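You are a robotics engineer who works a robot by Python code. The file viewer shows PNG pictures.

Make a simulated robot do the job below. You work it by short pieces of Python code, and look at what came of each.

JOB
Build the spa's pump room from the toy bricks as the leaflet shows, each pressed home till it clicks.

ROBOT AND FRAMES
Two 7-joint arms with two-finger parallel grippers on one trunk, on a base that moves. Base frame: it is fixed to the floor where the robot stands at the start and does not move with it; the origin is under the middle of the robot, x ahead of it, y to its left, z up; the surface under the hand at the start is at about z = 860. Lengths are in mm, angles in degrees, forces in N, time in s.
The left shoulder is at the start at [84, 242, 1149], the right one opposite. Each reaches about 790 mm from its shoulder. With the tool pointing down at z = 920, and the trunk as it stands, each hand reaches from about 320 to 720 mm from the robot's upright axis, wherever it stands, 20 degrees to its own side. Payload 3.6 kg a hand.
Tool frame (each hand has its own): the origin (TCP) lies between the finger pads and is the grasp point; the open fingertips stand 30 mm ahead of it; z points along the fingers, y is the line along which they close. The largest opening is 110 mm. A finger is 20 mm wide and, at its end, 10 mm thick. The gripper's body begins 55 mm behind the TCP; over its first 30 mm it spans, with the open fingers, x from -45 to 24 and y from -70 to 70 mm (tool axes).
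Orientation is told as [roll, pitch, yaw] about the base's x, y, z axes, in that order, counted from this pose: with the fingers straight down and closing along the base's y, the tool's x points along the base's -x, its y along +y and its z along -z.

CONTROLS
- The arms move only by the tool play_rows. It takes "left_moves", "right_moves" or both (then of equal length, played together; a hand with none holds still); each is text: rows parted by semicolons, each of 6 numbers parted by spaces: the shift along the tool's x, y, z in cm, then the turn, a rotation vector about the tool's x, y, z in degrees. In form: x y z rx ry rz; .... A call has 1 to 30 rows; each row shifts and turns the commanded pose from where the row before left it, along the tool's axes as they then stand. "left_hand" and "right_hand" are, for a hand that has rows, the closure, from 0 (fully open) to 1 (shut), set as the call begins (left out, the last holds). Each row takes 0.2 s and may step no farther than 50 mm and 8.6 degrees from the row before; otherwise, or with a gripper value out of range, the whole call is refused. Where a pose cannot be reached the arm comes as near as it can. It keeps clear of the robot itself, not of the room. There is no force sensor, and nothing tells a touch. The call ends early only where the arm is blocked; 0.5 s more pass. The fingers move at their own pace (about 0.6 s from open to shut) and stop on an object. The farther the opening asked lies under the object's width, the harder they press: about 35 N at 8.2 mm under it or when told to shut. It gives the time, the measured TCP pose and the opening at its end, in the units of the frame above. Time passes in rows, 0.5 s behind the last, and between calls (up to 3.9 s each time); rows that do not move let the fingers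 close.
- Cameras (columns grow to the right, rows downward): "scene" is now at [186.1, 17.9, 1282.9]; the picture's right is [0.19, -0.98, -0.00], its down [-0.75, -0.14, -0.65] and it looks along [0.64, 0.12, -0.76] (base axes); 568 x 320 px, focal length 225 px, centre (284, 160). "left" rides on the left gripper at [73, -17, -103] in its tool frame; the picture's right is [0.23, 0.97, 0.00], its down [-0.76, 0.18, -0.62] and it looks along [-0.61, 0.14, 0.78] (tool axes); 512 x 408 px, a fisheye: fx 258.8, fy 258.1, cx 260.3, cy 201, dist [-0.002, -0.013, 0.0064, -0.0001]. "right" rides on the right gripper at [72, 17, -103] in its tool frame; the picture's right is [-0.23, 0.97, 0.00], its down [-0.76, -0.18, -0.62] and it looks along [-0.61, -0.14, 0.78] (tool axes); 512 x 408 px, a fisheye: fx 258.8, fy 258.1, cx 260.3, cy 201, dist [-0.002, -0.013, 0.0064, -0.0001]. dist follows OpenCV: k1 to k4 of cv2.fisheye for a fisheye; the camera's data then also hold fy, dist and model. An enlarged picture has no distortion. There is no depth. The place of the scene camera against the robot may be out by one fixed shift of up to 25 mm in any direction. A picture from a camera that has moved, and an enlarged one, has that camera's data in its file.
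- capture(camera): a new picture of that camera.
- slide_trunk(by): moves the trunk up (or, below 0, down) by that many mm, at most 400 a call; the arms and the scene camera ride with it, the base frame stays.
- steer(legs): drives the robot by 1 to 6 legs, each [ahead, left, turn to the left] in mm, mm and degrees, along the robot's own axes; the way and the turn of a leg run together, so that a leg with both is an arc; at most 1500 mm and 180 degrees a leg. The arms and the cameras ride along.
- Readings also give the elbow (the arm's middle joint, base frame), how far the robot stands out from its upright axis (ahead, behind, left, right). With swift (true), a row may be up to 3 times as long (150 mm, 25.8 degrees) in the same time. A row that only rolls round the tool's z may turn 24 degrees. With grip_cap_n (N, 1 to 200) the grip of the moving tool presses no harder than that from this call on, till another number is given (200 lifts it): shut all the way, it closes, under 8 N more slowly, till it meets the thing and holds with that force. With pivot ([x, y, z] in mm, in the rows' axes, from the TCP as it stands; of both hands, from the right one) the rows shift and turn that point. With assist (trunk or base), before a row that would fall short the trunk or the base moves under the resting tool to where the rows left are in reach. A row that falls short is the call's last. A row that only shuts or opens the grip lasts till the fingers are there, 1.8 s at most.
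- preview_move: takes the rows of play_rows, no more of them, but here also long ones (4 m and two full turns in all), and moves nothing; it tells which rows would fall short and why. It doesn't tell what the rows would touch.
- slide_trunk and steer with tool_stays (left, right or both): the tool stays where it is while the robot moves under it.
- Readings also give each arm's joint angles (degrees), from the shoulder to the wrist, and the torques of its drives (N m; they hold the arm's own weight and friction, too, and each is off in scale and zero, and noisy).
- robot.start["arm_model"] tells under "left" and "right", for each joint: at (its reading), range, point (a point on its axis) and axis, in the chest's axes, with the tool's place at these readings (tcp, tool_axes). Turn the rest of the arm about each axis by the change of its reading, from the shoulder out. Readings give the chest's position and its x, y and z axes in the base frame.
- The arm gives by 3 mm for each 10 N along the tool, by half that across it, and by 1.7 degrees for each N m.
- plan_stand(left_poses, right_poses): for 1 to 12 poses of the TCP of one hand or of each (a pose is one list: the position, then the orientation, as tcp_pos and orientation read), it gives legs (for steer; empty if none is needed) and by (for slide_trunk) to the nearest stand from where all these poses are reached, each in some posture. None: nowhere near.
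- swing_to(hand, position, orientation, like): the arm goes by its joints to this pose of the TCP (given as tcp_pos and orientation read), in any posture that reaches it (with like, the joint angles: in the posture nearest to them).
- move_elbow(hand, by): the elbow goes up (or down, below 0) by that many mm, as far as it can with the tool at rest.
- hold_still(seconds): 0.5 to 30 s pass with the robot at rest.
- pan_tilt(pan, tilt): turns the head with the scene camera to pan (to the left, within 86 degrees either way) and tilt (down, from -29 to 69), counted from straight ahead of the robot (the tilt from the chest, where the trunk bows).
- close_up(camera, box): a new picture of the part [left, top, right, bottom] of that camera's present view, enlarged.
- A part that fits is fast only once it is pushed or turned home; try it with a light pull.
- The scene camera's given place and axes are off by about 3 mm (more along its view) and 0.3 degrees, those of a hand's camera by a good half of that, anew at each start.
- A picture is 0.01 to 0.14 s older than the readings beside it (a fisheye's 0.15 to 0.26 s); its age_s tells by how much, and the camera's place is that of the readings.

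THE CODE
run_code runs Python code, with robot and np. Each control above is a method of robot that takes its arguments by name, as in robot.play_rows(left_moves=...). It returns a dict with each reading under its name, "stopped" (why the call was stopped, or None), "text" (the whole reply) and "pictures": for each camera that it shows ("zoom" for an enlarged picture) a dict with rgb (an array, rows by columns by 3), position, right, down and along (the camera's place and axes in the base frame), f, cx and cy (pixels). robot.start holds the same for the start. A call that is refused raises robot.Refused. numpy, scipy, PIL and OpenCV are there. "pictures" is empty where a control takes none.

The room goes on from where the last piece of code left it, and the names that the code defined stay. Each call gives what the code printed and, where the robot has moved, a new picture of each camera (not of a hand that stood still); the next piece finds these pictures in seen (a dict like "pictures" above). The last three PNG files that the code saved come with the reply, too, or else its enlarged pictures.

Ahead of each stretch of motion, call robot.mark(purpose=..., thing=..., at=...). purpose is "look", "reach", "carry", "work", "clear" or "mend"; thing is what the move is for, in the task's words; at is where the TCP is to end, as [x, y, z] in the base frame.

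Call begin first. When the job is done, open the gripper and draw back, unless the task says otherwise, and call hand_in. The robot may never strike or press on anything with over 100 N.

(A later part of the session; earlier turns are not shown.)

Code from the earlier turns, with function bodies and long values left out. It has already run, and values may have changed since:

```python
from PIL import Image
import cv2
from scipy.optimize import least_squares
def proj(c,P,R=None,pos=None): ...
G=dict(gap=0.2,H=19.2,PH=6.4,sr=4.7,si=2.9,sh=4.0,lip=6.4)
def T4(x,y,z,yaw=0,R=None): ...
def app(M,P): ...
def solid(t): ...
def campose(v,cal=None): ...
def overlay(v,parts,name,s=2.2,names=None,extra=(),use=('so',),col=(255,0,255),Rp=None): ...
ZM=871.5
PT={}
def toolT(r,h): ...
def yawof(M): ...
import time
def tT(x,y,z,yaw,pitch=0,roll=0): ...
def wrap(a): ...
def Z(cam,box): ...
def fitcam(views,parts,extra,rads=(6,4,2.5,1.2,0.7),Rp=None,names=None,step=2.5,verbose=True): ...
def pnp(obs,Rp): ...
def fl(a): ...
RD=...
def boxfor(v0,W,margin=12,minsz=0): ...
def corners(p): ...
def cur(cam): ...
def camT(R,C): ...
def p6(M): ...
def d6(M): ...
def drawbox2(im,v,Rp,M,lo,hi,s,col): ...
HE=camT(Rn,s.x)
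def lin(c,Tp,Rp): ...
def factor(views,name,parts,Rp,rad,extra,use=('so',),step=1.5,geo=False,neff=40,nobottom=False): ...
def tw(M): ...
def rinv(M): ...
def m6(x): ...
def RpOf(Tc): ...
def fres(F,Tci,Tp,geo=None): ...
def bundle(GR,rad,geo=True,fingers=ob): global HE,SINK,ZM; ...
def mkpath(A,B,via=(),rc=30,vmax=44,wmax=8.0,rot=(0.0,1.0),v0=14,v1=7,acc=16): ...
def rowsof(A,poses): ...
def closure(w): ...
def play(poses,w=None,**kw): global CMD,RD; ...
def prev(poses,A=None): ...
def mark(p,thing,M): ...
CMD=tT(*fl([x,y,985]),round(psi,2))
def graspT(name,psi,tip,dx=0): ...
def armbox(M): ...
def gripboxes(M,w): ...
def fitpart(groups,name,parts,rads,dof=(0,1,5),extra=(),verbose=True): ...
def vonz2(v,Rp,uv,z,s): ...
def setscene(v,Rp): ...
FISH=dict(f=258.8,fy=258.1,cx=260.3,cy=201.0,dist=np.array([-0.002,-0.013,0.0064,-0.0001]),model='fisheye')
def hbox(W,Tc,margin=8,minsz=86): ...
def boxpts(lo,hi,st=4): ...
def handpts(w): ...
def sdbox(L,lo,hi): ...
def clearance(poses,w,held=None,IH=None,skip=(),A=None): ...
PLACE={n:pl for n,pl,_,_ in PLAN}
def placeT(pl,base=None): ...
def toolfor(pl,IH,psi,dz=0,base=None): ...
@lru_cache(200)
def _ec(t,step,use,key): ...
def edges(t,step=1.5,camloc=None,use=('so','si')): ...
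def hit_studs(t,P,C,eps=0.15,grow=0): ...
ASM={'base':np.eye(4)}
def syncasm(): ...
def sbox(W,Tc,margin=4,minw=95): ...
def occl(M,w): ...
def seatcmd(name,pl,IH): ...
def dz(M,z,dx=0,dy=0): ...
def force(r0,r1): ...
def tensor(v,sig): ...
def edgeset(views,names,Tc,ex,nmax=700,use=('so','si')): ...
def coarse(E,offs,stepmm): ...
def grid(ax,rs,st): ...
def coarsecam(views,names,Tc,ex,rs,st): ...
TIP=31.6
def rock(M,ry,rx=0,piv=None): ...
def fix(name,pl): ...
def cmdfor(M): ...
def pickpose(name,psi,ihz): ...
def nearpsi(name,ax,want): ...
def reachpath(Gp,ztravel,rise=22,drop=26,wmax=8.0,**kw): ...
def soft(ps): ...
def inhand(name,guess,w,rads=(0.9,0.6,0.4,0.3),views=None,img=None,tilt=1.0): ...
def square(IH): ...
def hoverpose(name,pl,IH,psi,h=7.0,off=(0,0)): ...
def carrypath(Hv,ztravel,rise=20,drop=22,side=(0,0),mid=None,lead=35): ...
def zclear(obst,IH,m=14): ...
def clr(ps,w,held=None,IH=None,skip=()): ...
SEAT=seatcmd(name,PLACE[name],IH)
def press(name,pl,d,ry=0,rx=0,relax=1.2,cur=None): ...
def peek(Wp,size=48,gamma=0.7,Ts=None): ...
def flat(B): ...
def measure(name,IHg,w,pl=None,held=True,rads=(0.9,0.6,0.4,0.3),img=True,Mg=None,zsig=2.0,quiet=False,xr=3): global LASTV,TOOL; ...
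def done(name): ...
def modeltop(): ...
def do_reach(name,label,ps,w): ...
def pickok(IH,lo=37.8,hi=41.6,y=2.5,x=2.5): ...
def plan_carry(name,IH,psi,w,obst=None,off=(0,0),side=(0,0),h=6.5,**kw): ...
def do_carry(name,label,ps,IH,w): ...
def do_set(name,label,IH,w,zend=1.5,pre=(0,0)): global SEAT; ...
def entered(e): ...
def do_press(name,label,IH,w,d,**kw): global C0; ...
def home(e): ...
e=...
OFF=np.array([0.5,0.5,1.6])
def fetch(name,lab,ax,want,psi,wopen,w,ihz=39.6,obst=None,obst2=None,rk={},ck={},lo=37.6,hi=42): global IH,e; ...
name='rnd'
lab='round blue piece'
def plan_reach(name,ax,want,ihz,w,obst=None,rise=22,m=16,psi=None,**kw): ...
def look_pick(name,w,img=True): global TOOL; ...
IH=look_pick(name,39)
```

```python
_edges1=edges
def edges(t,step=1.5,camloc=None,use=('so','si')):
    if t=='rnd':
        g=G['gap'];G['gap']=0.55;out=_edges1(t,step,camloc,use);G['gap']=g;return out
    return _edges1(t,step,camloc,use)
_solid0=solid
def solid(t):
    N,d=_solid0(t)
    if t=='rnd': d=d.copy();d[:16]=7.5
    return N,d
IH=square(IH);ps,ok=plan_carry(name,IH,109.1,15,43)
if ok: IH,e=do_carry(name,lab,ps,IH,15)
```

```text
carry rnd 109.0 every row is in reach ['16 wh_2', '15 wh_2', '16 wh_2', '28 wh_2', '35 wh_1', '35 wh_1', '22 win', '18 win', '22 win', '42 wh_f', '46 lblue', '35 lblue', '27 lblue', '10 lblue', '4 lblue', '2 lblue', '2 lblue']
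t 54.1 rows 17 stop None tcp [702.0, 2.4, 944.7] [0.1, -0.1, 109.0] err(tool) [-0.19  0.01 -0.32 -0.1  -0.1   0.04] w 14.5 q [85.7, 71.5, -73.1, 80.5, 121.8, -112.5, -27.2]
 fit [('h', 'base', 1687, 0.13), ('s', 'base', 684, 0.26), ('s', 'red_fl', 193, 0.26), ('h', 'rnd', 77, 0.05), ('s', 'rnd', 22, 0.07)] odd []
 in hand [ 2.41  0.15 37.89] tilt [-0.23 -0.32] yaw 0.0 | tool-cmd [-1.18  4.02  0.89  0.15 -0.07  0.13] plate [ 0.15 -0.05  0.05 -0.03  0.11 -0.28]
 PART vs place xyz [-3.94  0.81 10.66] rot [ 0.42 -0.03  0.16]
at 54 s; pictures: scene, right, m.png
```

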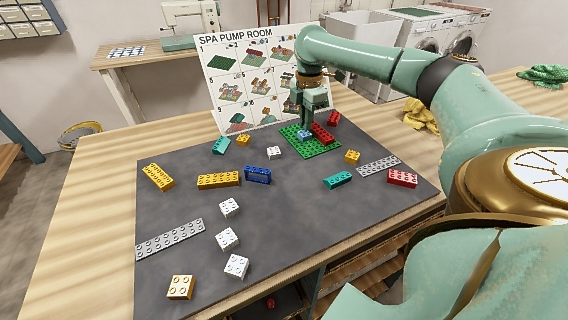

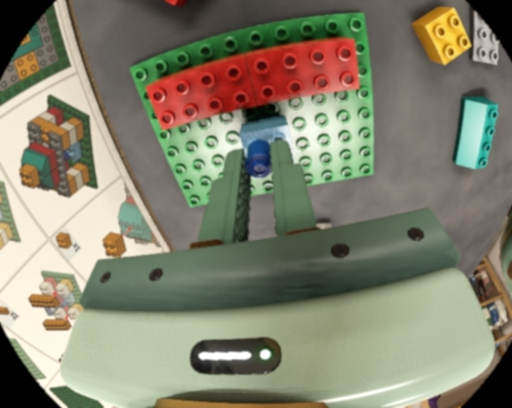

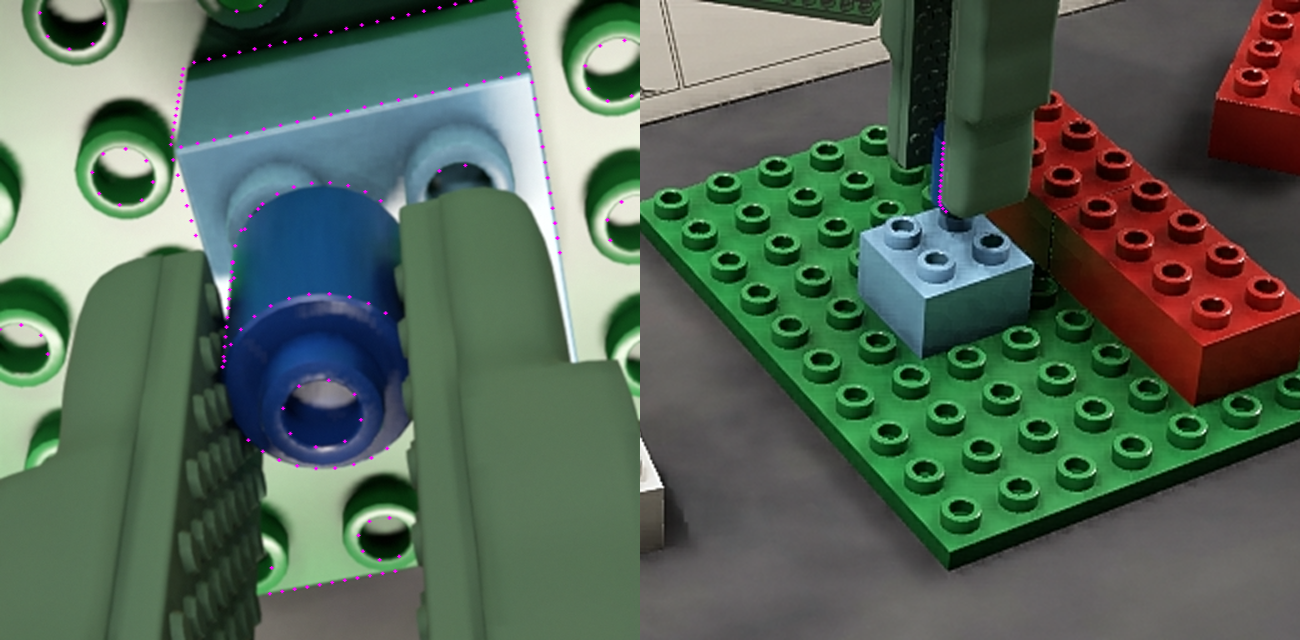

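```python
def locate_asm(held=None,w=31,rng=7,yr=3):
    M0=toolT(RD,'right');ex=occl(M0,w);s0=cur('scene');Ts=camT(*campose(s0))
    Wa=np.concatenate([corners(PT[n]) for n in ASM]);Vs=[Z('scene',sbox(Wa,Ts,margin=8)),Z('scene',[150,125,300,210]),Z('scene',[300,105,430,200])]
    loose=[n for n in PT if n!=held and n not in ASM];asm=[n for n in ASM if n!=held]
    if len(loose)>=3:
        Ts=coarsecam(Vs,loose,Ts,ex,(6,6,4),(0.75,0.75,2))
        if len(loose)>=6: Ts=camT(*fitcam(Vs,PT,ex,rads=(1.5,0.8),Rp=RpOf(Ts),names=loose,verbose=False))
    B=flat(PT['base']['T']);best=None
    for a in np.arange(-yr,yr+.01,1.0):
        PT['base']['T']=B@T4(0,0,0,a);syncasm();E=edgeset(Vs[:1],asm,Ts,ex,600,use=('so',));o_,sc=coarse(E,grid(np.eye(3),(rng,rng,0),(0.5,0.5,1)),0.6)
        if best is None or sc>best[0]: best=(sc,T4(*o_)@PT['base']['T'])
    PT['base']['T']=best[1];syncasm();d=tw(rinv(B)@best[1])[[0,1,5]];print(' plate found',d,'score',round(float(best[0]),2));return d
locate_asm(name,15);IH[2,3]=40;IH,e=measure(name,IH,15,PLACE[name])
```

```text
plate found [2.69 0.14 0.  ] score 0.79
 fit [('h', 'base', 1704, 0.11), ('s', 'base', 851, 0.16), ('h', 'lblue', 187, 0.3), ('h', 'rnd', 61, 0.04), ('s', 'rnd', 29, 0.09)] odd []
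 in hand [ 1.72 -0.11 38.81] tilt [ 0.02 -0.83] yaw -0.0 | tool-cmd [-1.42  0.94  0.74 -0.17 -0.08  0.08] plate [-0.21  0.12  0.2   0.03  0.07  0.03]
 PART vs place xyz [-3.27  1.54  9.71] rot [0.88 0.08 0.18]
at 54 s; pictures: m.png
```

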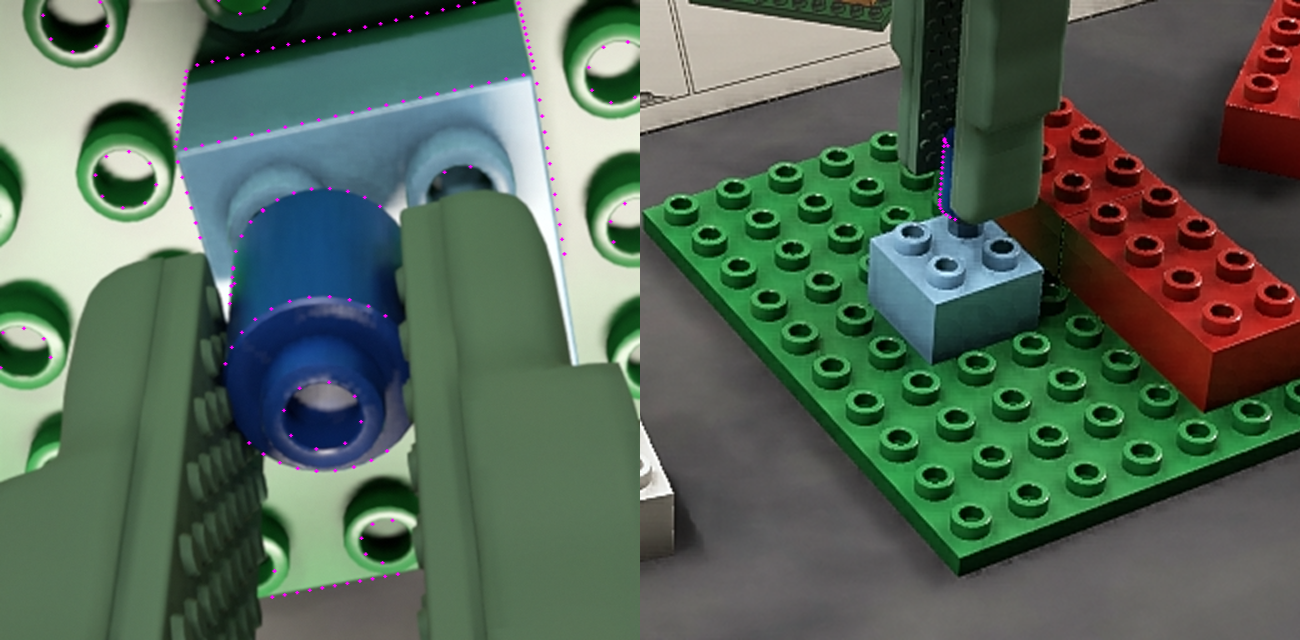

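```python
def measure(name,IHg,w,pl=None,held=True,rads=(1.0,0.8,0.6,0.5,0.4,0.3),img=True,Mg=None,zsig=2.0,quiet=False,xr=3,tsig=1.5):
    global TOOL,LASTV
    M0=toolT(RD,'right') if Mg is None else Mg;Th=M0@HE;t=PT[name]['t']
    PT['base']['T']=flat(PT['base']['T']);syncasm();PT[name]['T']=M0@IHg
    Wb=corners(PT[name]);Wa=np.concatenate([corners(PT[n]) for n in ASM])
    Vh=[Z('right',hbox(Wb,Th,margin=14,minsz=100))]
    uv=proj(FISH,Wa,*RpOf(Th));lo=np.maximum(uv.min(0)-8,[110,0]);hi=np.minimum(uv.max(0)+8,[430,245])
    if hi[0]-lo[0]>200: Vh+=[Z('right',fl([lo[0],lo[1],(lo[0]+hi[0])/2+15,hi[1]])),Z('right',fl([(lo[0]+hi[0])/2-15,lo[1],hi[0],hi[1]]))]
    else: Vh+=[Z('right',fl([*lo,*hi]))]
    s0=cur('scene');Ts=camT(*campose(s0));Ts0=Ts.copy()
    Vs=[Z('scene',sbox(np.r_[Wb,Wa],Ts)),Z('scene',[150,125,300,210]),Z('scene',[300,105,430,200]),Z('scene',sbox(Wb,Ts,minw=60))]
    B0=PT['base']['T'].copy();IH=IHg.copy();ex=occl(M0,w);loose=[n for n in PT if n!=name and n not in ASM];asm=[n for n in ASM if n!=name]
    Ts=coarsecam(Vs[:1],asm,Ts,ex,(6,6,0),(0.5,0.5,2))
    if len(loose)>=3:     # has the plate slid against the loose parts?
        Tl=coarsecam(Vs[:3],loose,Ts0,ex,(6,6,4),(0.75,0.75,2));c=PT['base']['T'][:3,3];d=app(Tl@rinv(Ts),c)[0]-c;ry=c-Tl[:3,3];d=d-ry*d[2]/ry[2]
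        if np.linalg.norm(d)>0.9: PT['base']['T']=T4(*d)@PT['base']['T'];syncasm();Ts=coarsecam(Vs[:1],asm,Tl,ex,(1.5,1.5,0),(0.25,0.25,2))
    B1=PT['base']['T'].copy()
    Th=coarsecam(Vh[1:],asm,Th,ex,(4.5,4.5,4),(0.5,0.5,1.0));PT[name]['T']=Th@rinv(HE)@IH;ex=occl(Th@rinv(HE),w)
    E=edgeset(Vh[:1],[name],Th,ex,400)+edgeset(Vs[3:],[name],Ts,ex,200,use=('so',))
    o_,sc=coarse(E,grid(M0[:3,:3].T,(xr,0.6 if held else 3,3),(0.3,0.3 if held else 0.5,0.5)),0.35);IH=T4(*(M0[:3,:3].T@o_))@IH;PT[name]['T']=Th@rinv(HE)@IH
    def step(rad):
        nonlocal Th,Ts,IH
        Mt=Th@rinv(HE);ex=occl(Mt,w);exs=ex+[(Mt,[50,-15,-140],[110,50,-80])];Fs=[]
        for n in PT:
            d=np.linalg.norm(PT[n]['T'][:2,3]-Mt[:2,3]);nb=n not in ASM and n!=name or n=='base'
            if d<170:
                F=factor(Vh[:1] if n==name else (Vh if n in ASM else Vh[1:]),n,PT,RpOf(Th),rad,ex,use=('so','si'),step=0.8 if n==name else 1.5,neff=80 if n==name else 50,nobottom=nb)
                if F and F['n']>12: Fs.append(('h',F))
            F=factor([Vs[0],Vs[3]] if (n==name or n in ASM) else Vs[:3],n,PT,RpOf(Ts),rad*1.5,exs,use=('so',),step=1 if n==name else 2,neff=60 if n==name else 40,nobottom=nb)
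            if F and F['n']>12: Fs.append(('s',F))
        Bc=PT['base']['T'].copy()
        def un(x): return Th@m6(x[:6]),Ts@m6(x[6:12]),Bc@m6(x[12:18]),IH@m6(x[18:24])
        def f(x):
            th,ts,B,ih=un(x);hi_,si_=rinv(th),rinv(ts);mt=th@rinv(HE);res=[]
            for c,F in Fs:
                n=F['name'];T=mt@ih if n==name else (B@ASM[n] if n in ASM else PT[n]['T'])
                r=fres(F,hi_ if c=='h' else si_,T)
                if n!=name and n not in ASM: r=r*(0.5 if c=='s' else 0.25)/np.sqrt(1+r@r/100)
                res.append(r)
            res.append(tw(rinv(M0)@mt)/[1.5,1.5,1.5,.3,.3,.3]);res.append(tw(rinv(Ts0)@ts)/[2,2,2,.1,.1,.1]);res.append(tw(rinv(B1)@B)/[1,1,.4,.3,.3,.5])
            d=tw(ih@rinv(IHg));d[:3]=ih[:3,3]-IHg[:3,3]
            res.append(d/([2,.5,zsig,.7,tsig,.5] if held else [3,3,3,2,2,2]))
            if t=='rnd': res.append([d[5]/0.01])
            return np.concatenate(res)
        s=least_squares(f,np.zeros(24),max_nfev=3);Th,Ts,B,IH=un(s.x);PT['base']['T']=B;syncasm();PT[name]['T']=Th@rinv(HE)@IH
        return Fs,s
    for rad in rads: Fs,s=step(rad)
    TOOL=Th@rinv(HE)
    if not quiet:
        print(' fit',[(c,F['name'],F['n'],round(float(F['med']),2)) for c,F in Fs if F['name']==name or F['name']=='base' or (F['med']>0.22 and F['name'] in ASM)],'odd',[(c,F['name'],round(float(F['med']),2)) for c,F in Fs if F['med']>0.4 and F['name'] not in ASM])
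        R=IH[:3,:3];print(' in hand',IH[:3,3],'tilt',np.degrees([R[1,2],-R[0,2]]),'yaw',round(wrap(yawof(IH)*4)/4,2),'| tool-cmd',tw(rinv(CMD)@TOOL),'plate',tw(rinv(B0)@PT['base']['T']))
    e=None
    if pl is not None:
        L=rinv(PT['base']['T'])@PT[name]['T'];k=round(wrap(yawof(L)-pl[3])/90);e=tw(rinv(T4(pl[0],pl[1],6.4+pl[2]))@L@T4(0,0,0,-pl[3]-90*k))
        print(' PART vs place xyz',e[:3],'rot',e[3:])
    if img:
        ex=occl(TOOL,w);a=overlay(Vh[0],PT,None,1.1,Rp=RpOf(Th),extra=ex,use=('si',))
        b=overlay(Vs[3],PT,None,1.76,Rp=RpOf(Ts),extra=ex,use=(),names=[name]);x0=(b.shape[1]-640)//2;a=np.concatenate([a[:560],b[:560,x0:x0+640]],1)
        Image.fromarray(a).save('m.png')
    LASTV=(Vh,Th,Vs,Ts)
    return IH,e
IH=square(IH);IH[2,3]=40;t=time.time();IH,e=measure(name,IH,15,PLACE[name],tsig=0.5);print(time.time()-t)
```

```text
fit [('h', 'base', 1857, 0.11), ('s', 'base', 1217, 0.14), ('h', 'rnd', 62, 0.06), ('s', 'rnd', 58, 0.11)] odd []
 in hand [ 1.62 -0.08 39.17] tilt [-0.21 -0.36] yaw 0.0 | tool-cmd [-1.34  1.23  0.89  0.06 -0.04  0.11] plate [ 0.15 -0.13  0.09 -0.01  0.07 -0.02]
 PART vs place xyz [-3.58  1.64  9.34] rot [0.41 0.07 0.16]
17.121424436569214
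at 54 s; pictures: m.png
```

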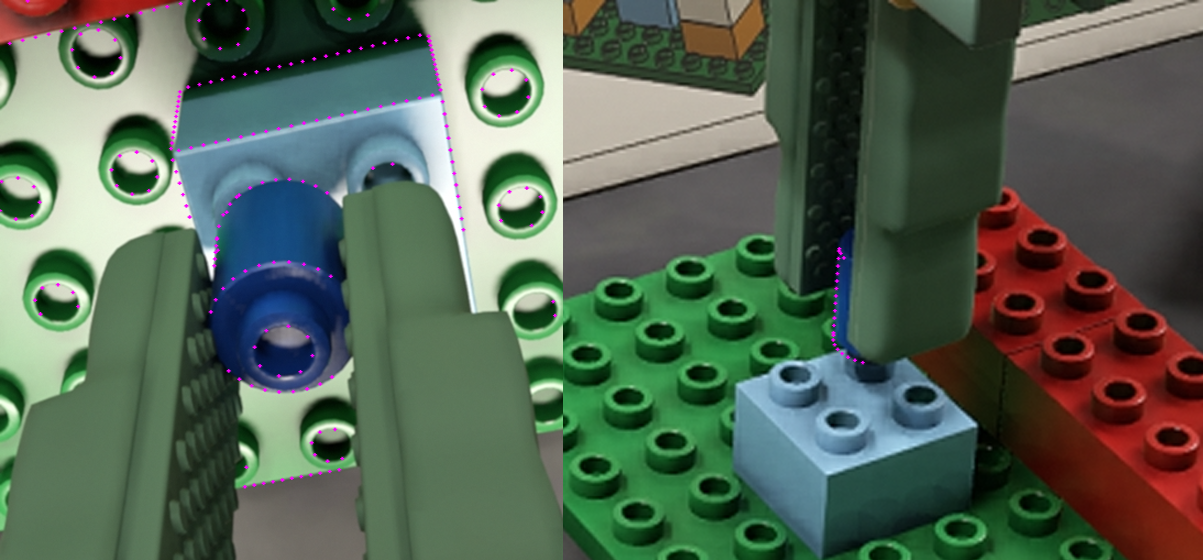

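```python
def level(IH):
    return square(IH)
IHs=square(IH);PT[name]['T']=TOOL@IHs
IH,e=do_set(name,lab,IHs,15,zend=2.0)
if entered(e): IH,e=do_press(name,lab,IH,15,7,relax=0.5)
```

```text
t 55.0 rows 4 stop None tcp [705.2, 2.8, 938.8] [0.0, -0.1, 109.0] err(tool) [-1.14  0.5  -1.77  0.14 -0.15  0.04] w 14.5 q [85.1, 70.8, -73.0, 78.8, 120.9, -111.6, -28.7]
 fit [('h', 'base', 1810, 0.08), ('s', 'base', 1225, 0.16), ('h', 'lblue', 272, 0.23), ('h', 'rnd', 60, 0.05), ('s', 'rnd', 59, 0.15)] odd []
 in hand [ 1.4  -0.19 39.31] tilt [-0.13 -0.69] yaw 0.0 | tool-cmd [-0.64  0.98 -2.07  0.09 -0.03  0.14] plate [-0.1   0.09  0.18 -0.02  0.08 -0.02]
 PART vs place xyz [ 0.45 -0.58  4.74] rot [0.7  0.1  0.14]
at 55 s; pictures: scene, right, m.png
```

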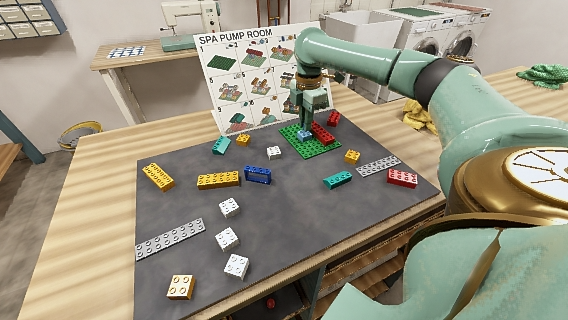

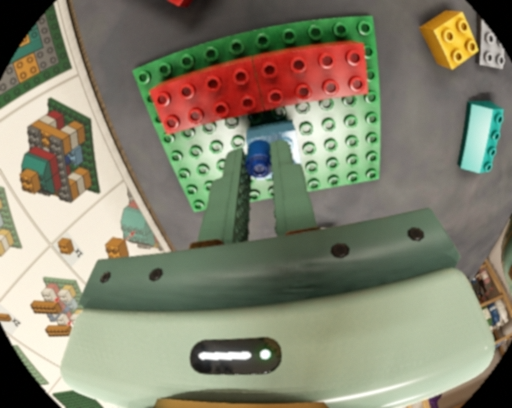

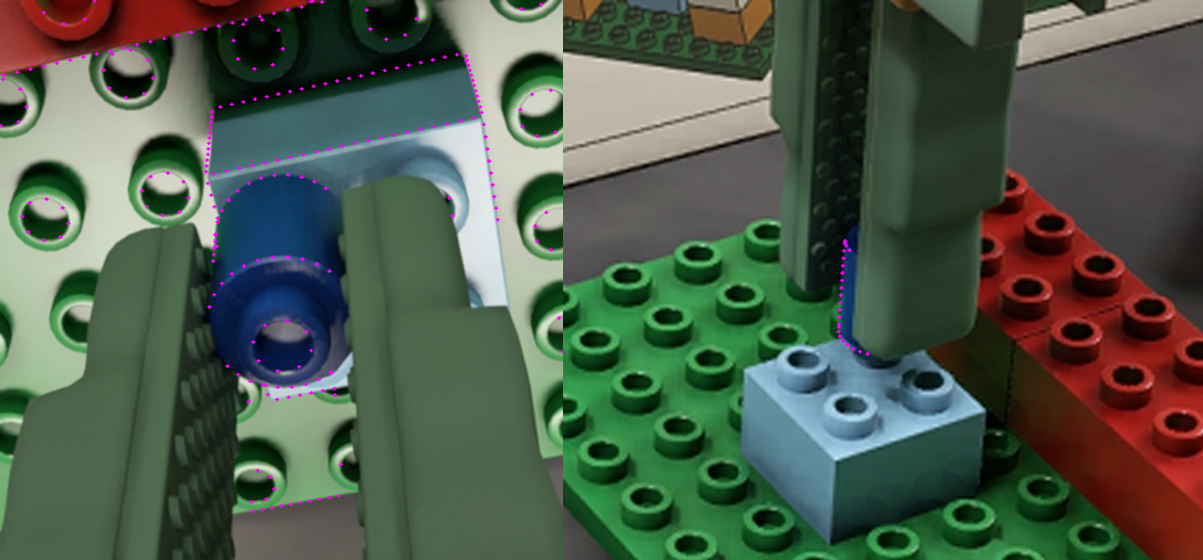

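```python
mark('work',lab,SEAT);C1=dz(CMD,0,-0.45,0.55)
play([C1,dz(C1,-2),dz(C1,-5),dz(C1,-8),dz(C1,-8)])
IH,e=measure(name,IH,15,PLACE[name],tsig=0.5)
```

```text
t 56.1 rows 5 stop None tcp [706.6, 2.1, 937.9] [-0.6, 0.0, 108.9] err(tool) [ 0.53 -1.04 -8.87  0.74 -0.05  0.14] w 14.5 q [84.7, 70.8, -72.7, 78.9, 120.4, -110.9, -29.0]
 fit [('h', 'base', 1806, 0.12), ('s', 'base', 1220, 0.14), ('h', 'rnd', 62, 0.05), ('s', 'rnd', 55, 0.12)] odd []
 in hand [ 1.44 -0.2  39.41] tilt [ 0.   -0.67] yaw -0.0 | tool-cmd [-0.58  0.66 -8.45  0.84 -0.16  0.18] plate [ 0.13 -0.16 -0.02  0.    0.08  0.02]
 PART vs place xyz [0.73 0.15 3.2 ] rot [ 0.78 -0.78  0.1 ]
at 56 s; pictures: scene, m.png
```

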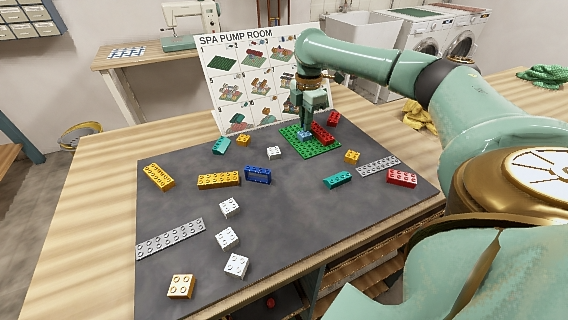

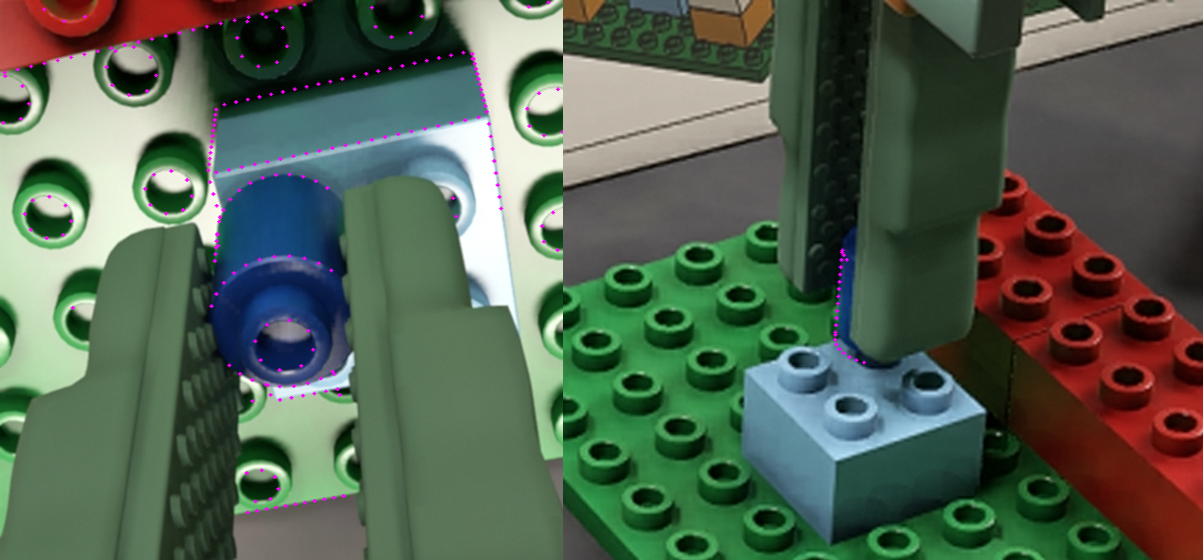

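```python
def drawpts(im,v,Tc,W,s,col,r=1.3):
    for q in proj(v,W,*RpOf(Tc)): cv2.circle(im,(int(q[0]*s*16-8),int(q[1]*s*16-8)),int(r*16),col,-1,cv2.LINE_AA,4)
D=placeT(PLACE['rnd']);im,v=peek(D[:3,3],size=30,gamma=0.55);raw=im.copy();an=np.linspace(0,2*np.pi,40);ci=np.c_[7.73*np.cos(an),7.73*np.sin(an),0*an]
drawpts(im,v,LASTV[3],app(D,ci),2.4,(255,255,0));drawpts(im,v,LASTV[3],app(PT['rnd']['T'],ci),2.4,(255,0,255))
drawpts(im,v,LASTV[3],app(PT['lblue']['T'],edges('b22',1.5,None,())[0]),2.4,(255,0,0),1)
Image.fromarray(np.concatenate([raw[:,330:1030],im[:,330:1030]],1)).save('a.png')
```

```text
at 56 s; pictures: a.png
```

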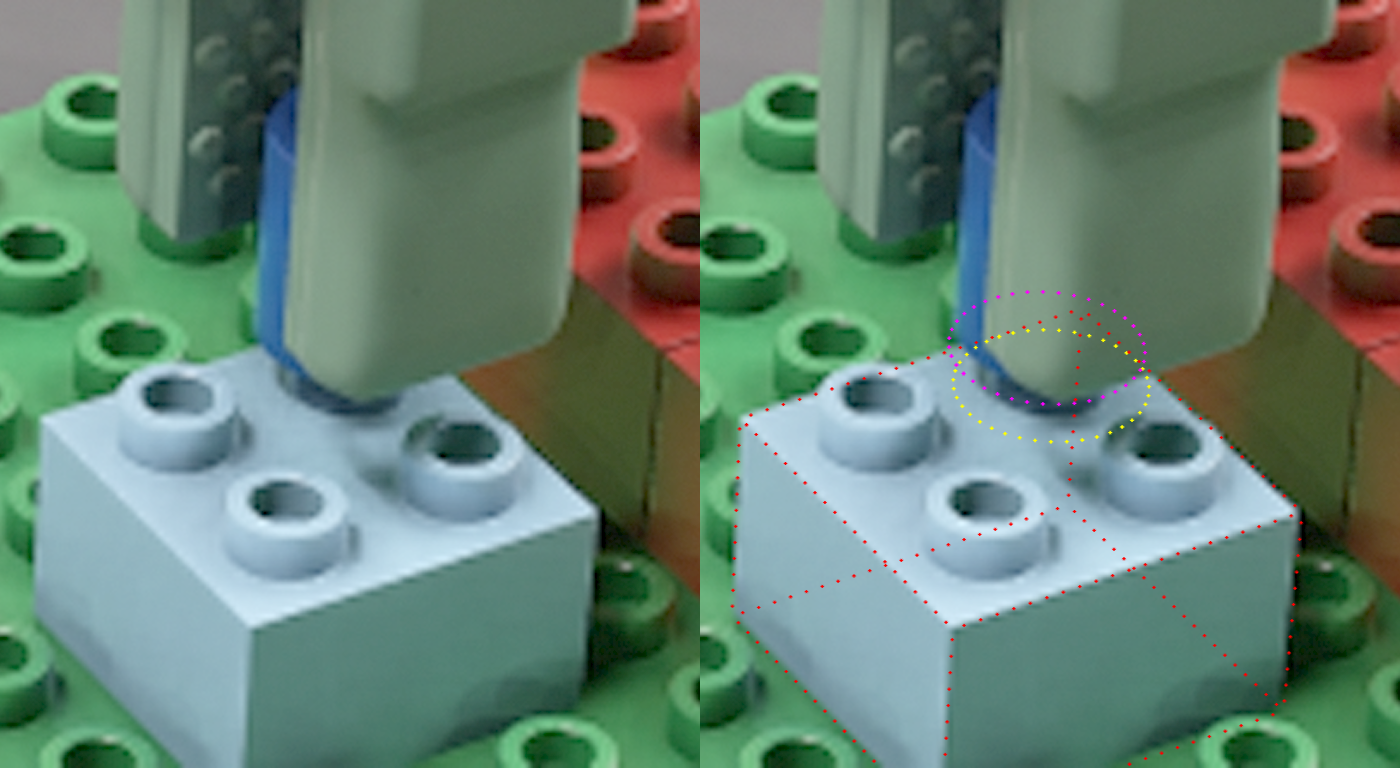

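```python
mark('mend',lab,SEAT);C2=dz(C1,0,-0.35,0.65)
play([dz(C1,-2.5),dz(C2,0.3),dz(C2,-0.5),dz(C2,-1.2)])
IH[0,3]=2.1;IH[2,3]=38.2;IH,e=measure(name,square(IH),15,PLACE[name],tsig=0.5,zsig=0.15)
def footview():
    im,v=peek(D[:3,3],size=30,gamma=0.55);raw=im.copy()
    drawpts(im,v,LASTV[3],app(placeT(PLACE['rnd']),ci),2.4,(255,255,0));drawpts(im,v,LASTV[3],app(PT['rnd']['T'],ci),2.4,(255,0,255))
    Image.fromarray(np.concatenate([raw[100:560,480:880],im[100:560,480:880]],1)).save('a.png')
footview()
```

```text
t 57.1 rows 4 stop None tcp [705.0, 2.2, 937.9] [-0.2, 0.1, 109.0] err(tool) [ 0.56  0.09 -2.06  0.34  0.05  0.04] w 14.5 q [84.7, 71.0, -72.8, 79.4, 120.7, -111.3, -28.4]
 fit [('h', 'base', 1800, 0.09), ('s', 'base', 1222, 0.15), ('h', 'rnd', 61, 0.06), ('s', 'rnd', 52, 0.13)] odd []
 in hand [ 1.84 -0.06 38.59] tilt [-0.13 -0.67] yaw 0.0 | tool-cmd [-0.53  0.94 -0.83  0.35 -0.01  0.11] plate [-0.25 -0.06  0.09 -0.05  0.06  0.  ]
 PART vs place xyz [-0.14  0.26  3.1 ] rot [ 0.68 -0.14  0.16]
at 57 s; pictures: scene, m.png, a.png
```

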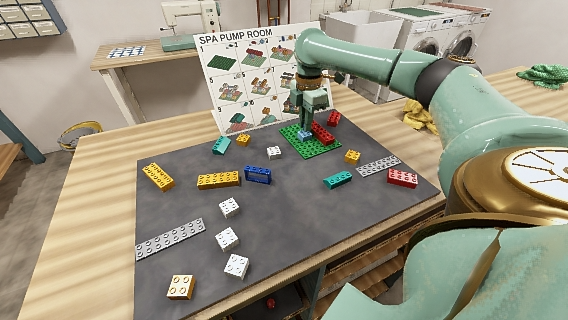

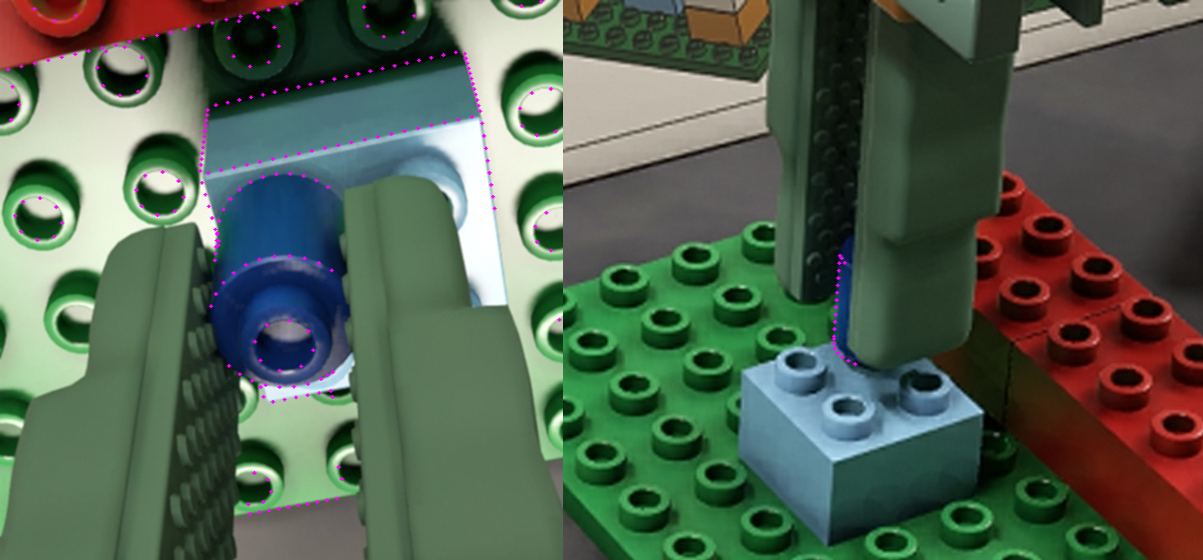

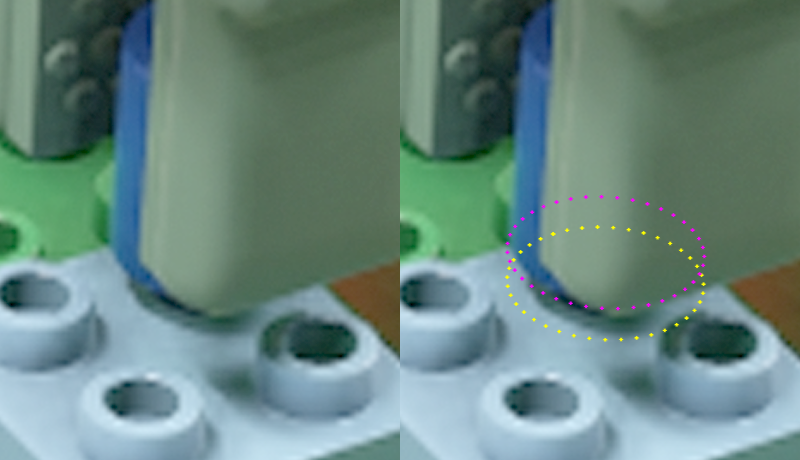

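```python
mark('work',lab,SEAT);C0=press(name,PLACE[name],9,relax=0.3)
IH,e=measure(name,square(IH),15,PLACE[name],tsig=0.5,zsig=0.3,img=False);footview()
```

```text
t 58.4 rows 6 stop None tcp [705.5, 3.8, 934.3] [-0.1, 0.1, 109.0] err(tool) [-0.79 -0.91 -1.04  0.24  0.05  0.04] w 14.5 q [84.2, 70.8, -72.6, 79.2, 120.4, -110.9, -28.8]
 fit [('h', 'base', 1775, 0.09), ('s', 'base', 1242, 0.14), ('h', 'lblue', 298, 0.22), ('h', 'rnd', 54, 0.06), ('s', 'rnd', 41, 0.12)] odd []
 in hand [ 1.86  0.03 38.78] tilt [-0.48 -0.16] yaw 0.0 | tool-cmd [-0.62  0.99 -0.03  0.4   0.03  0.16] plate [-0.14  0.05  0.13 -0.02  0.1  -0.02]
 PART vs place xyz [-0.12  0.28 -0.49] rot [0.09 0.11 0.13]
at 58 s; pictures: scene, right, a.png
```

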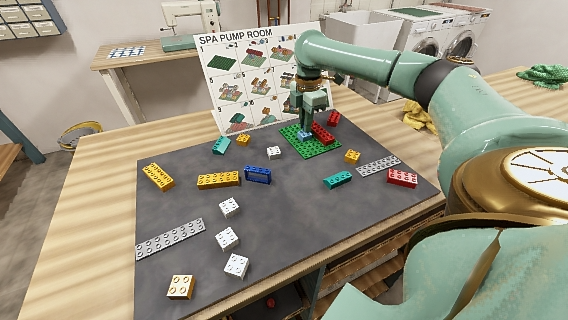

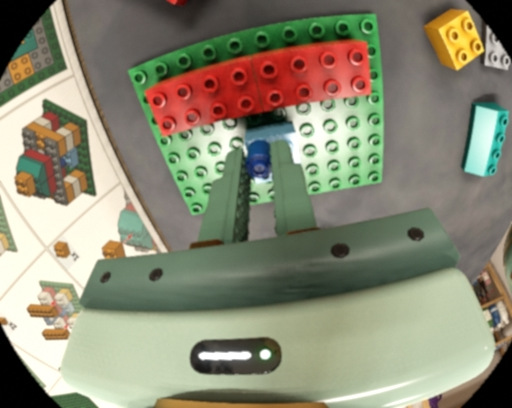

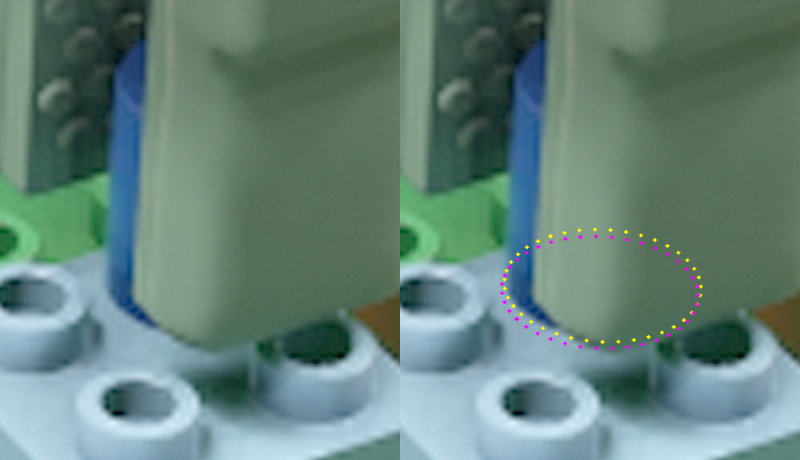

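```python
def pickpose(name,psi,ihz):
    p=PT[name]['T'];return cmdfor(tT(p[0,3],p[1,3],p[2,3]+ihz+0.7,psi))
def fetch(name,lab,ax,want,psi,wopen,w,ihz=39.8,obst=None,obst2=None,rk={},ck={},lo=38.3,hi=43.5):
    global IH,e
    ps,ok=plan_reach(name,ax,want,ihz,wopen,obst,**rk)
    if not ok: print('reach not ok');return False
    IH=do_reach(name,lab,ps,wopen)
    if not pickok(IH,lo,hi): print('pick not ok');return False
    return bring(name,lab,psi,w,obst if obst2 is None else obst2,ihz,**ck)
def bring(name,lab,psi,w,obst,ihz=39.8,**ck):
    global IH,e
    IH=square(IH);IH[2,3]=(IH[2,3]-1.2+ihz)/2
    locate_asm(name,w,rng=5,yr=1) if False else None
    ps,ok=plan_carry(name,IH,psi,w,obst,**ck)
    if not ok: print('carry not ok');return False
    IH,e=do_carry(name,lab,ps,IH,w);return True
OFF=np.array([0.3,0.8,1.4])
done('rnd');name='yel_n';lab='yellow 2x2 brick';PLACE['yel_n']=(48,32,0,0);PLACE['yel_r']=(-48,32,0,0)
fetch(name,lab,'y',81,19,46,31,obst=50,obst2=50)
```

```text
reach yel_n 81.1 every row is in reach ['4 lblue', '9 lblue', '15 rnd', '26 rnd', '44 wh_f', '40 win', '25 win', '24 win', '24 win', '44 wh_1', '43 wh_1', '43 wh_1', '43 wh_2', '35 yel_n', '16 yel_n', '7 yel_n', '7 yel_n', '7 yel_n', '7 yel_n']
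t 62.6 rows 19 stop None tcp [322.6, 304.8, 912.0] [0.0, 0.1, 81.0] err(tool) [-0.54 -0.81 -0.8  -0.    0.1   0.13] w 46.4 q [95.7, 22.8, -94.7, 119.8, 116.1, -104.6, 86.1]
 in tool yel_n [ 1.59 -0.07 42.81] tilt [0.13 0.03] yaw 0.0 tool-cmd [-1.58  0.81 -0.91] score 0.77 [('wh_1', 199, 0.12), ('wh_2', 308, 0.07), ('wh_3', 269, 0.08), ('gr_l', 295, 0.28), ('yel_n', 317, 0.06)]
carry yel_n 18.7 every row is in reach ['50 wh_3', '50 wh_3', '50 wh_3', '44 wh_2', '39 wh_2', '39 wh_1', '39 wh_1', '33 win', '20 win', '20 win', '30 win', '39 wh_f', '39 wh_f', '20 rnd', '13 rnd', '10 base', '4 base', '2 base', '2 base']
t 66.8 rows 19 stop None tcp [735.0, 38.1, 923.1] [0.2, -0.1, 18.6] err(tool) [ 1.26  2.07  1.21 -0.2  -0.1   0.15] w 30.5 q [94.1, 62.1, -87.0, 66.8, 121.4, -104.4, 55.6]
 fit [('h', 'base', 1460, 0.09), ('s', 'base', 1026, 0.16), ('h', 'yel_n', 274, 0.06), ('s', 'yel_n', 339, 0.12)] odd []
 in hand [ 2.1   0.01 41.83] tilt [ 0.14 -0.08] yaw -0.24 | tool-cmd [ 2.89  1.66  1.38 -0.13  0.04  0.28] plate [ 0.3  -0.16 -0.03 -0.02  0.   -0.  ]
 PART vs place xyz [-3.42  1.24  5.44] rot [ 0.02 -0.05 -0.04]
at 67 s; pictures: scene, right, p.png, m.png
```

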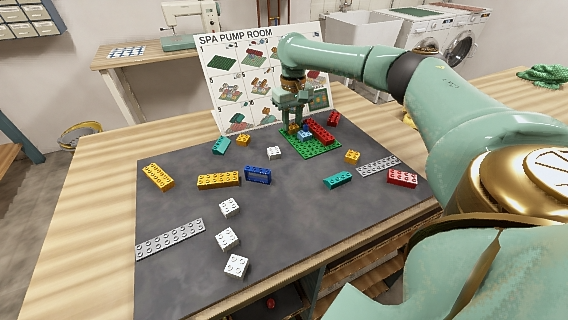

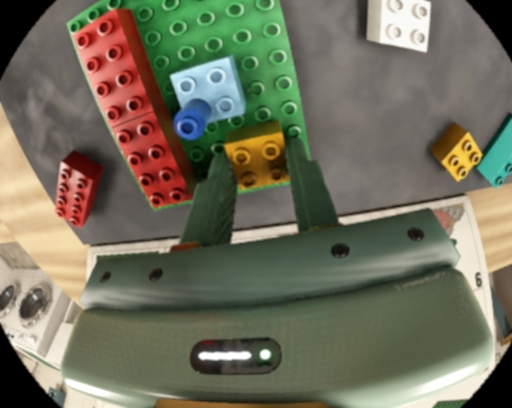

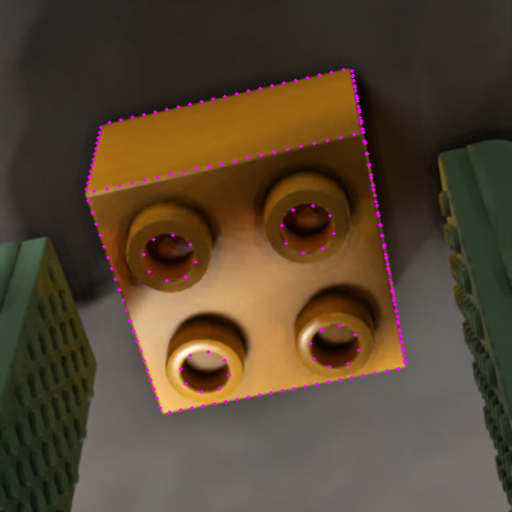

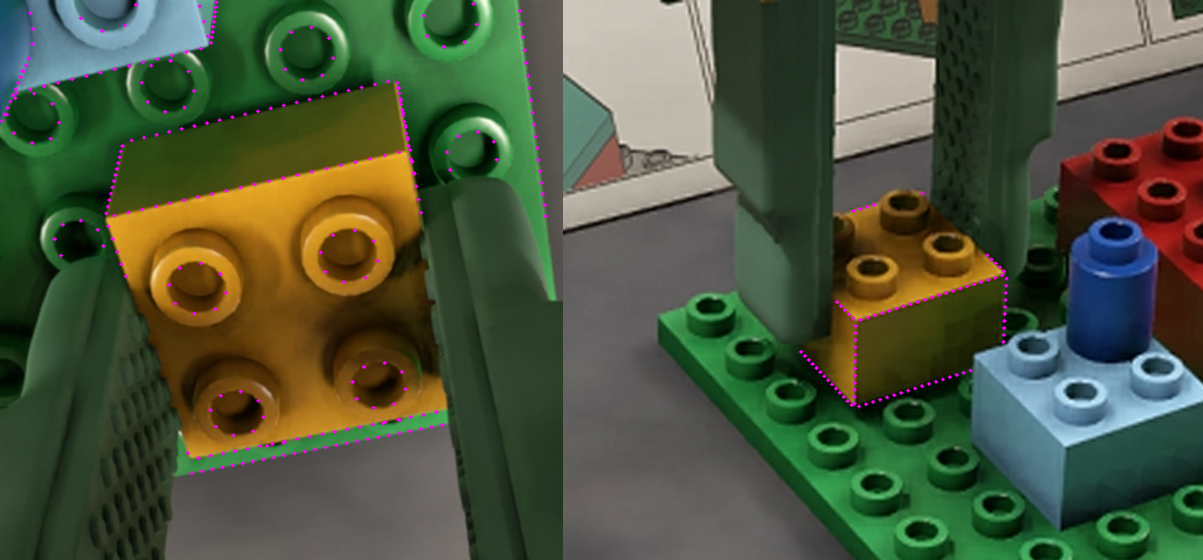

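```python
def steady(pl): return np.array([-1.1-0.005*pl[0],0.7+0.013*pl[0]])
def seatcmd(name,pl,IH,blend=0.8):
    L=rinv(PT['base']['T'])@PT[name]['T'];k=round(wrap(yawof(L)-pl[3])/90);B=flat(PT['base']['T']);B[2,3]=PT['base']['T'][2,3]
    D=placeT(pl,B)@T4(0,0,0,90*k if PT[name]['t']!='rnd' else yawof(L)-pl[3])
    Tt=D@rinv(IH);C=Tt@rinv(rinv(CMD)@TOOL)
    o=B[:3,:3].T@(TOOL[:3,3]-CMD[:3,3]);o2=np.r_[blend*steady(pl)+(1-blend)*o[:2],0.5*o[2]+0.5*-0.8]
    C[:3,3]=Tt[:3,3]-B[:3,:3]@o2
    return C
def do_set(name,label,IH,w,zend=1.5,pre=(0,0),**kw):
    global SEAT
    SEAT=seatcmd(name,PLACE[name],IH);z0=CMD[2,3]-SEAT[2,3]
    zs=[max(6.0,z0-1.5),5.2,zend+0.8,zend]
    mark('carry',label,dz(SEAT,3.5));play([dz(SEAT,z,*(pre if k==0 else (0,0))) for k,z in enumerate(zs)])
    r=measure(name,IH,w,PLACE[name],**kw);print(' offset (plate axes)',PT['base']['T'][:3,:3].T@(TOOL[:3,3]-CMD[:3,3]));return r
IH,e=do_set(name,lab,IH,31)
if entered(e): IH,e=do_press(name,lab,IH,31,12.5,relax=0.5)
```

```text
t 67.8 rows 4 stop None tcp [738.2, 35.9, 921.6] [0.4, 0.0, 18.5] err(tool) [ 1.15 -0.06 -1.51 -0.4  -0.05  0.29] w 30.5 q [93.8, 61.4, -86.8, 64.9, 121.4, -104.3, 54.4]
 fit [('h', 'base', 1286, 0.08), ('s', 'base', 1028, 0.15), ('h', 'yel_n', 273, 0.06), ('s', 'yel_n', 345, 0.15)] odd []
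 in hand [ 2.1   0.01 41.93] tilt [ 0.11 -0.03] yaw -0.27 | tool-cmd [ 1.35  0.39 -1.53 -0.22  0.01  0.39] plate [-0.12  0.01 -0.01 -0.02  0.04 -0.01]
 PART vs place xyz [ 0.43 -0.93  4.05] rot [ 0.14 -0.01 -0.06]
 offset (plate axes) [-1.35  0.39  1.53]
at 68 s; pictures: scene, right, m.png
```

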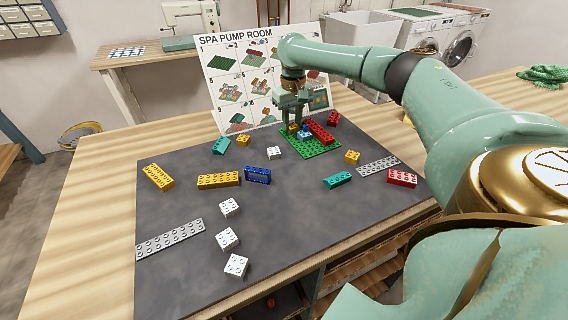

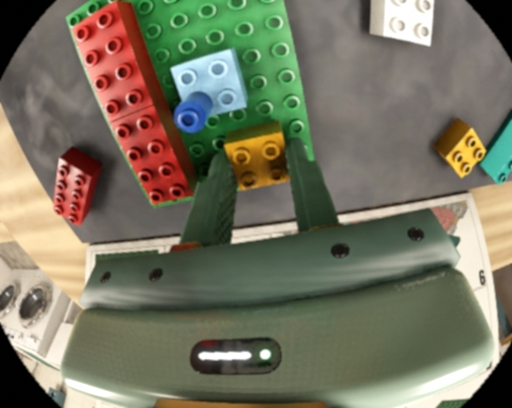

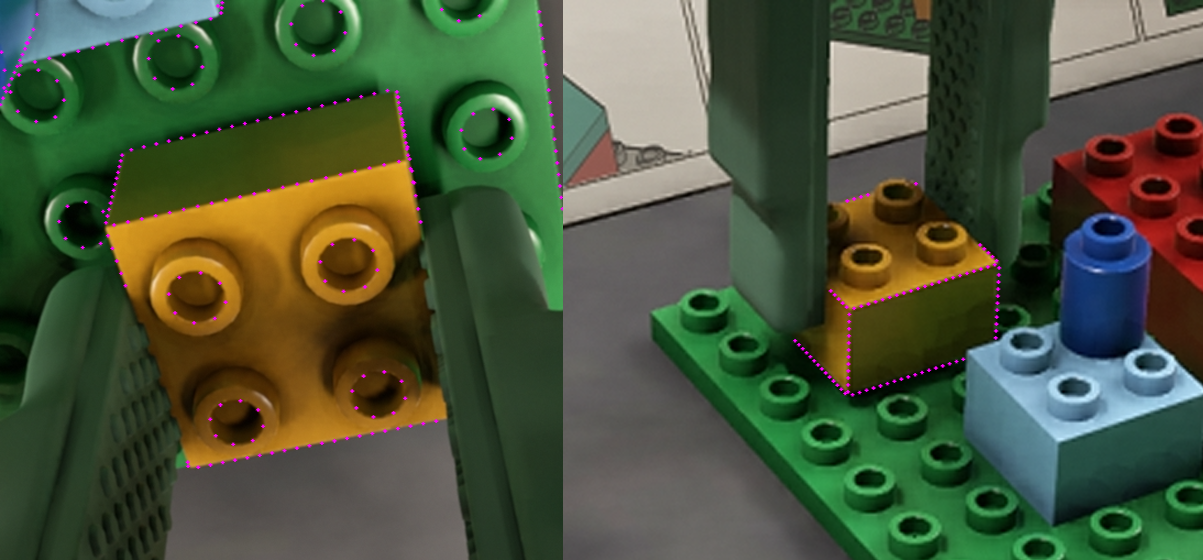

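```python
def nudge(name,label,IH,w,e,**kw):
    pv=placeT(PLACE[name])[:3,3];Bm=flat(PT['base']['T']);Bm[:3,3]=pv
    C=dz(Bm@m6([0,0,0,0,0,-e[5]*(PT[name]['t']!='rnd')])@rinv(Bm)@CMD,0,-e[0]*1.1,-e[1]*1.1);defl=TOOL[2,3]-CMD[2,3]
    mark('carry',label,C);play([dz(C,defl-0.3),dz(C,defl-1.2),dz(C,defl-2.6)])
    r=measure(name,IH,w,PLACE[name],**kw);print(' offset (plate axes)',PT['base']['T'][:3,:3].T@(TOOL[:3,3]-CMD[:3,3]));return r
def entered(e): return np.hypot(e[0],e[1])<0.6 and e[2]<3.95 and abs(e[5])<0.7
def seat(name,lab,w,d,first=True,pre=(0,0),**pk):
    global IH,e
    if first: IH,e=do_set(name,lab,IH,w,pre=pre)
    for k in range(2):
        if entered(e) or np.hypot(e[0],e[1])>2.5: break
        IH,e=nudge(name,lab,IH,w,e)
    if entered(e):
        IH,e=do_press(name,lab,IH,w,d,relax=0.5,**pk);print('HOME' if home(e) else 'NOT HOME')
    else: print('NOT ENTERED')
seat(name,lab,31,12.5,first=False)
```

```text
t 68.6 rows 3 stop None tcp [738.4, 37.0, 922.3] [0.1, 0.1, 18.6] err(tool) [ 0.14 -0.11 -3.29 -0.1   0.05  0.25] w 30.5 q [93.7, 61.1, -86.9, 64.9, 121.2, -104.4, 54.7]
 fit [('h', 'base', 1324, 0.08), ('s', 'base', 1028, 0.15), ('h', 'yel_n', 272, 0.05), ('s', 'yel_n', 343, 0.14)] odd []
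 in hand [ 2.06  0.01 41.91] tilt [ 0.1  -0.13] yaw -0.26 | tool-cmd [ 0.88  0.56 -1.8  -0.07  0.02  0.4 ] plate [ 0.27 -0.03 -0.04 -0.03  0.04  0.09]
 PART vs place xyz [0.24 0.1  3.29] rot [ 0.01 -0.1  -0.11]
 offset (plate axes) [-0.88  0.56  1.8 ]
t 70.3 rows 7 stop None tcp [737.6, 37.3, 918.7] [0.0, -0.2, 18.6] err(tool) [ 0.8   0.43 -1.67  0.   -0.25  0.25] w 30.5 q [93.2, 61.6, -86.5, 65.7, 120.5, -103.7, 54.7]
 fit [('h', 'base', 1310, 0.09), ('s', 'base', 1036, 0.15), ('h', 'yel_n', 272, 0.05), ('s', 'yel_n', 318, 0.11)] odd []
 in hand [ 2.22  0.03 41.76] tilt [0.05 0.3 ] yaw -0.27 | tool-cmd [ 0.99  0.71 -0.32 -0.01 -0.24  0.39] plate [-0.    0.1  -0.01 -0.01  0.03  0.01]
 PART vs place xyz [ 0.17  0.12 -0.08] rot [-0.01  0.08 -0.1 ]
HOME
at 70 s; pictures: scene, right, m.png
```

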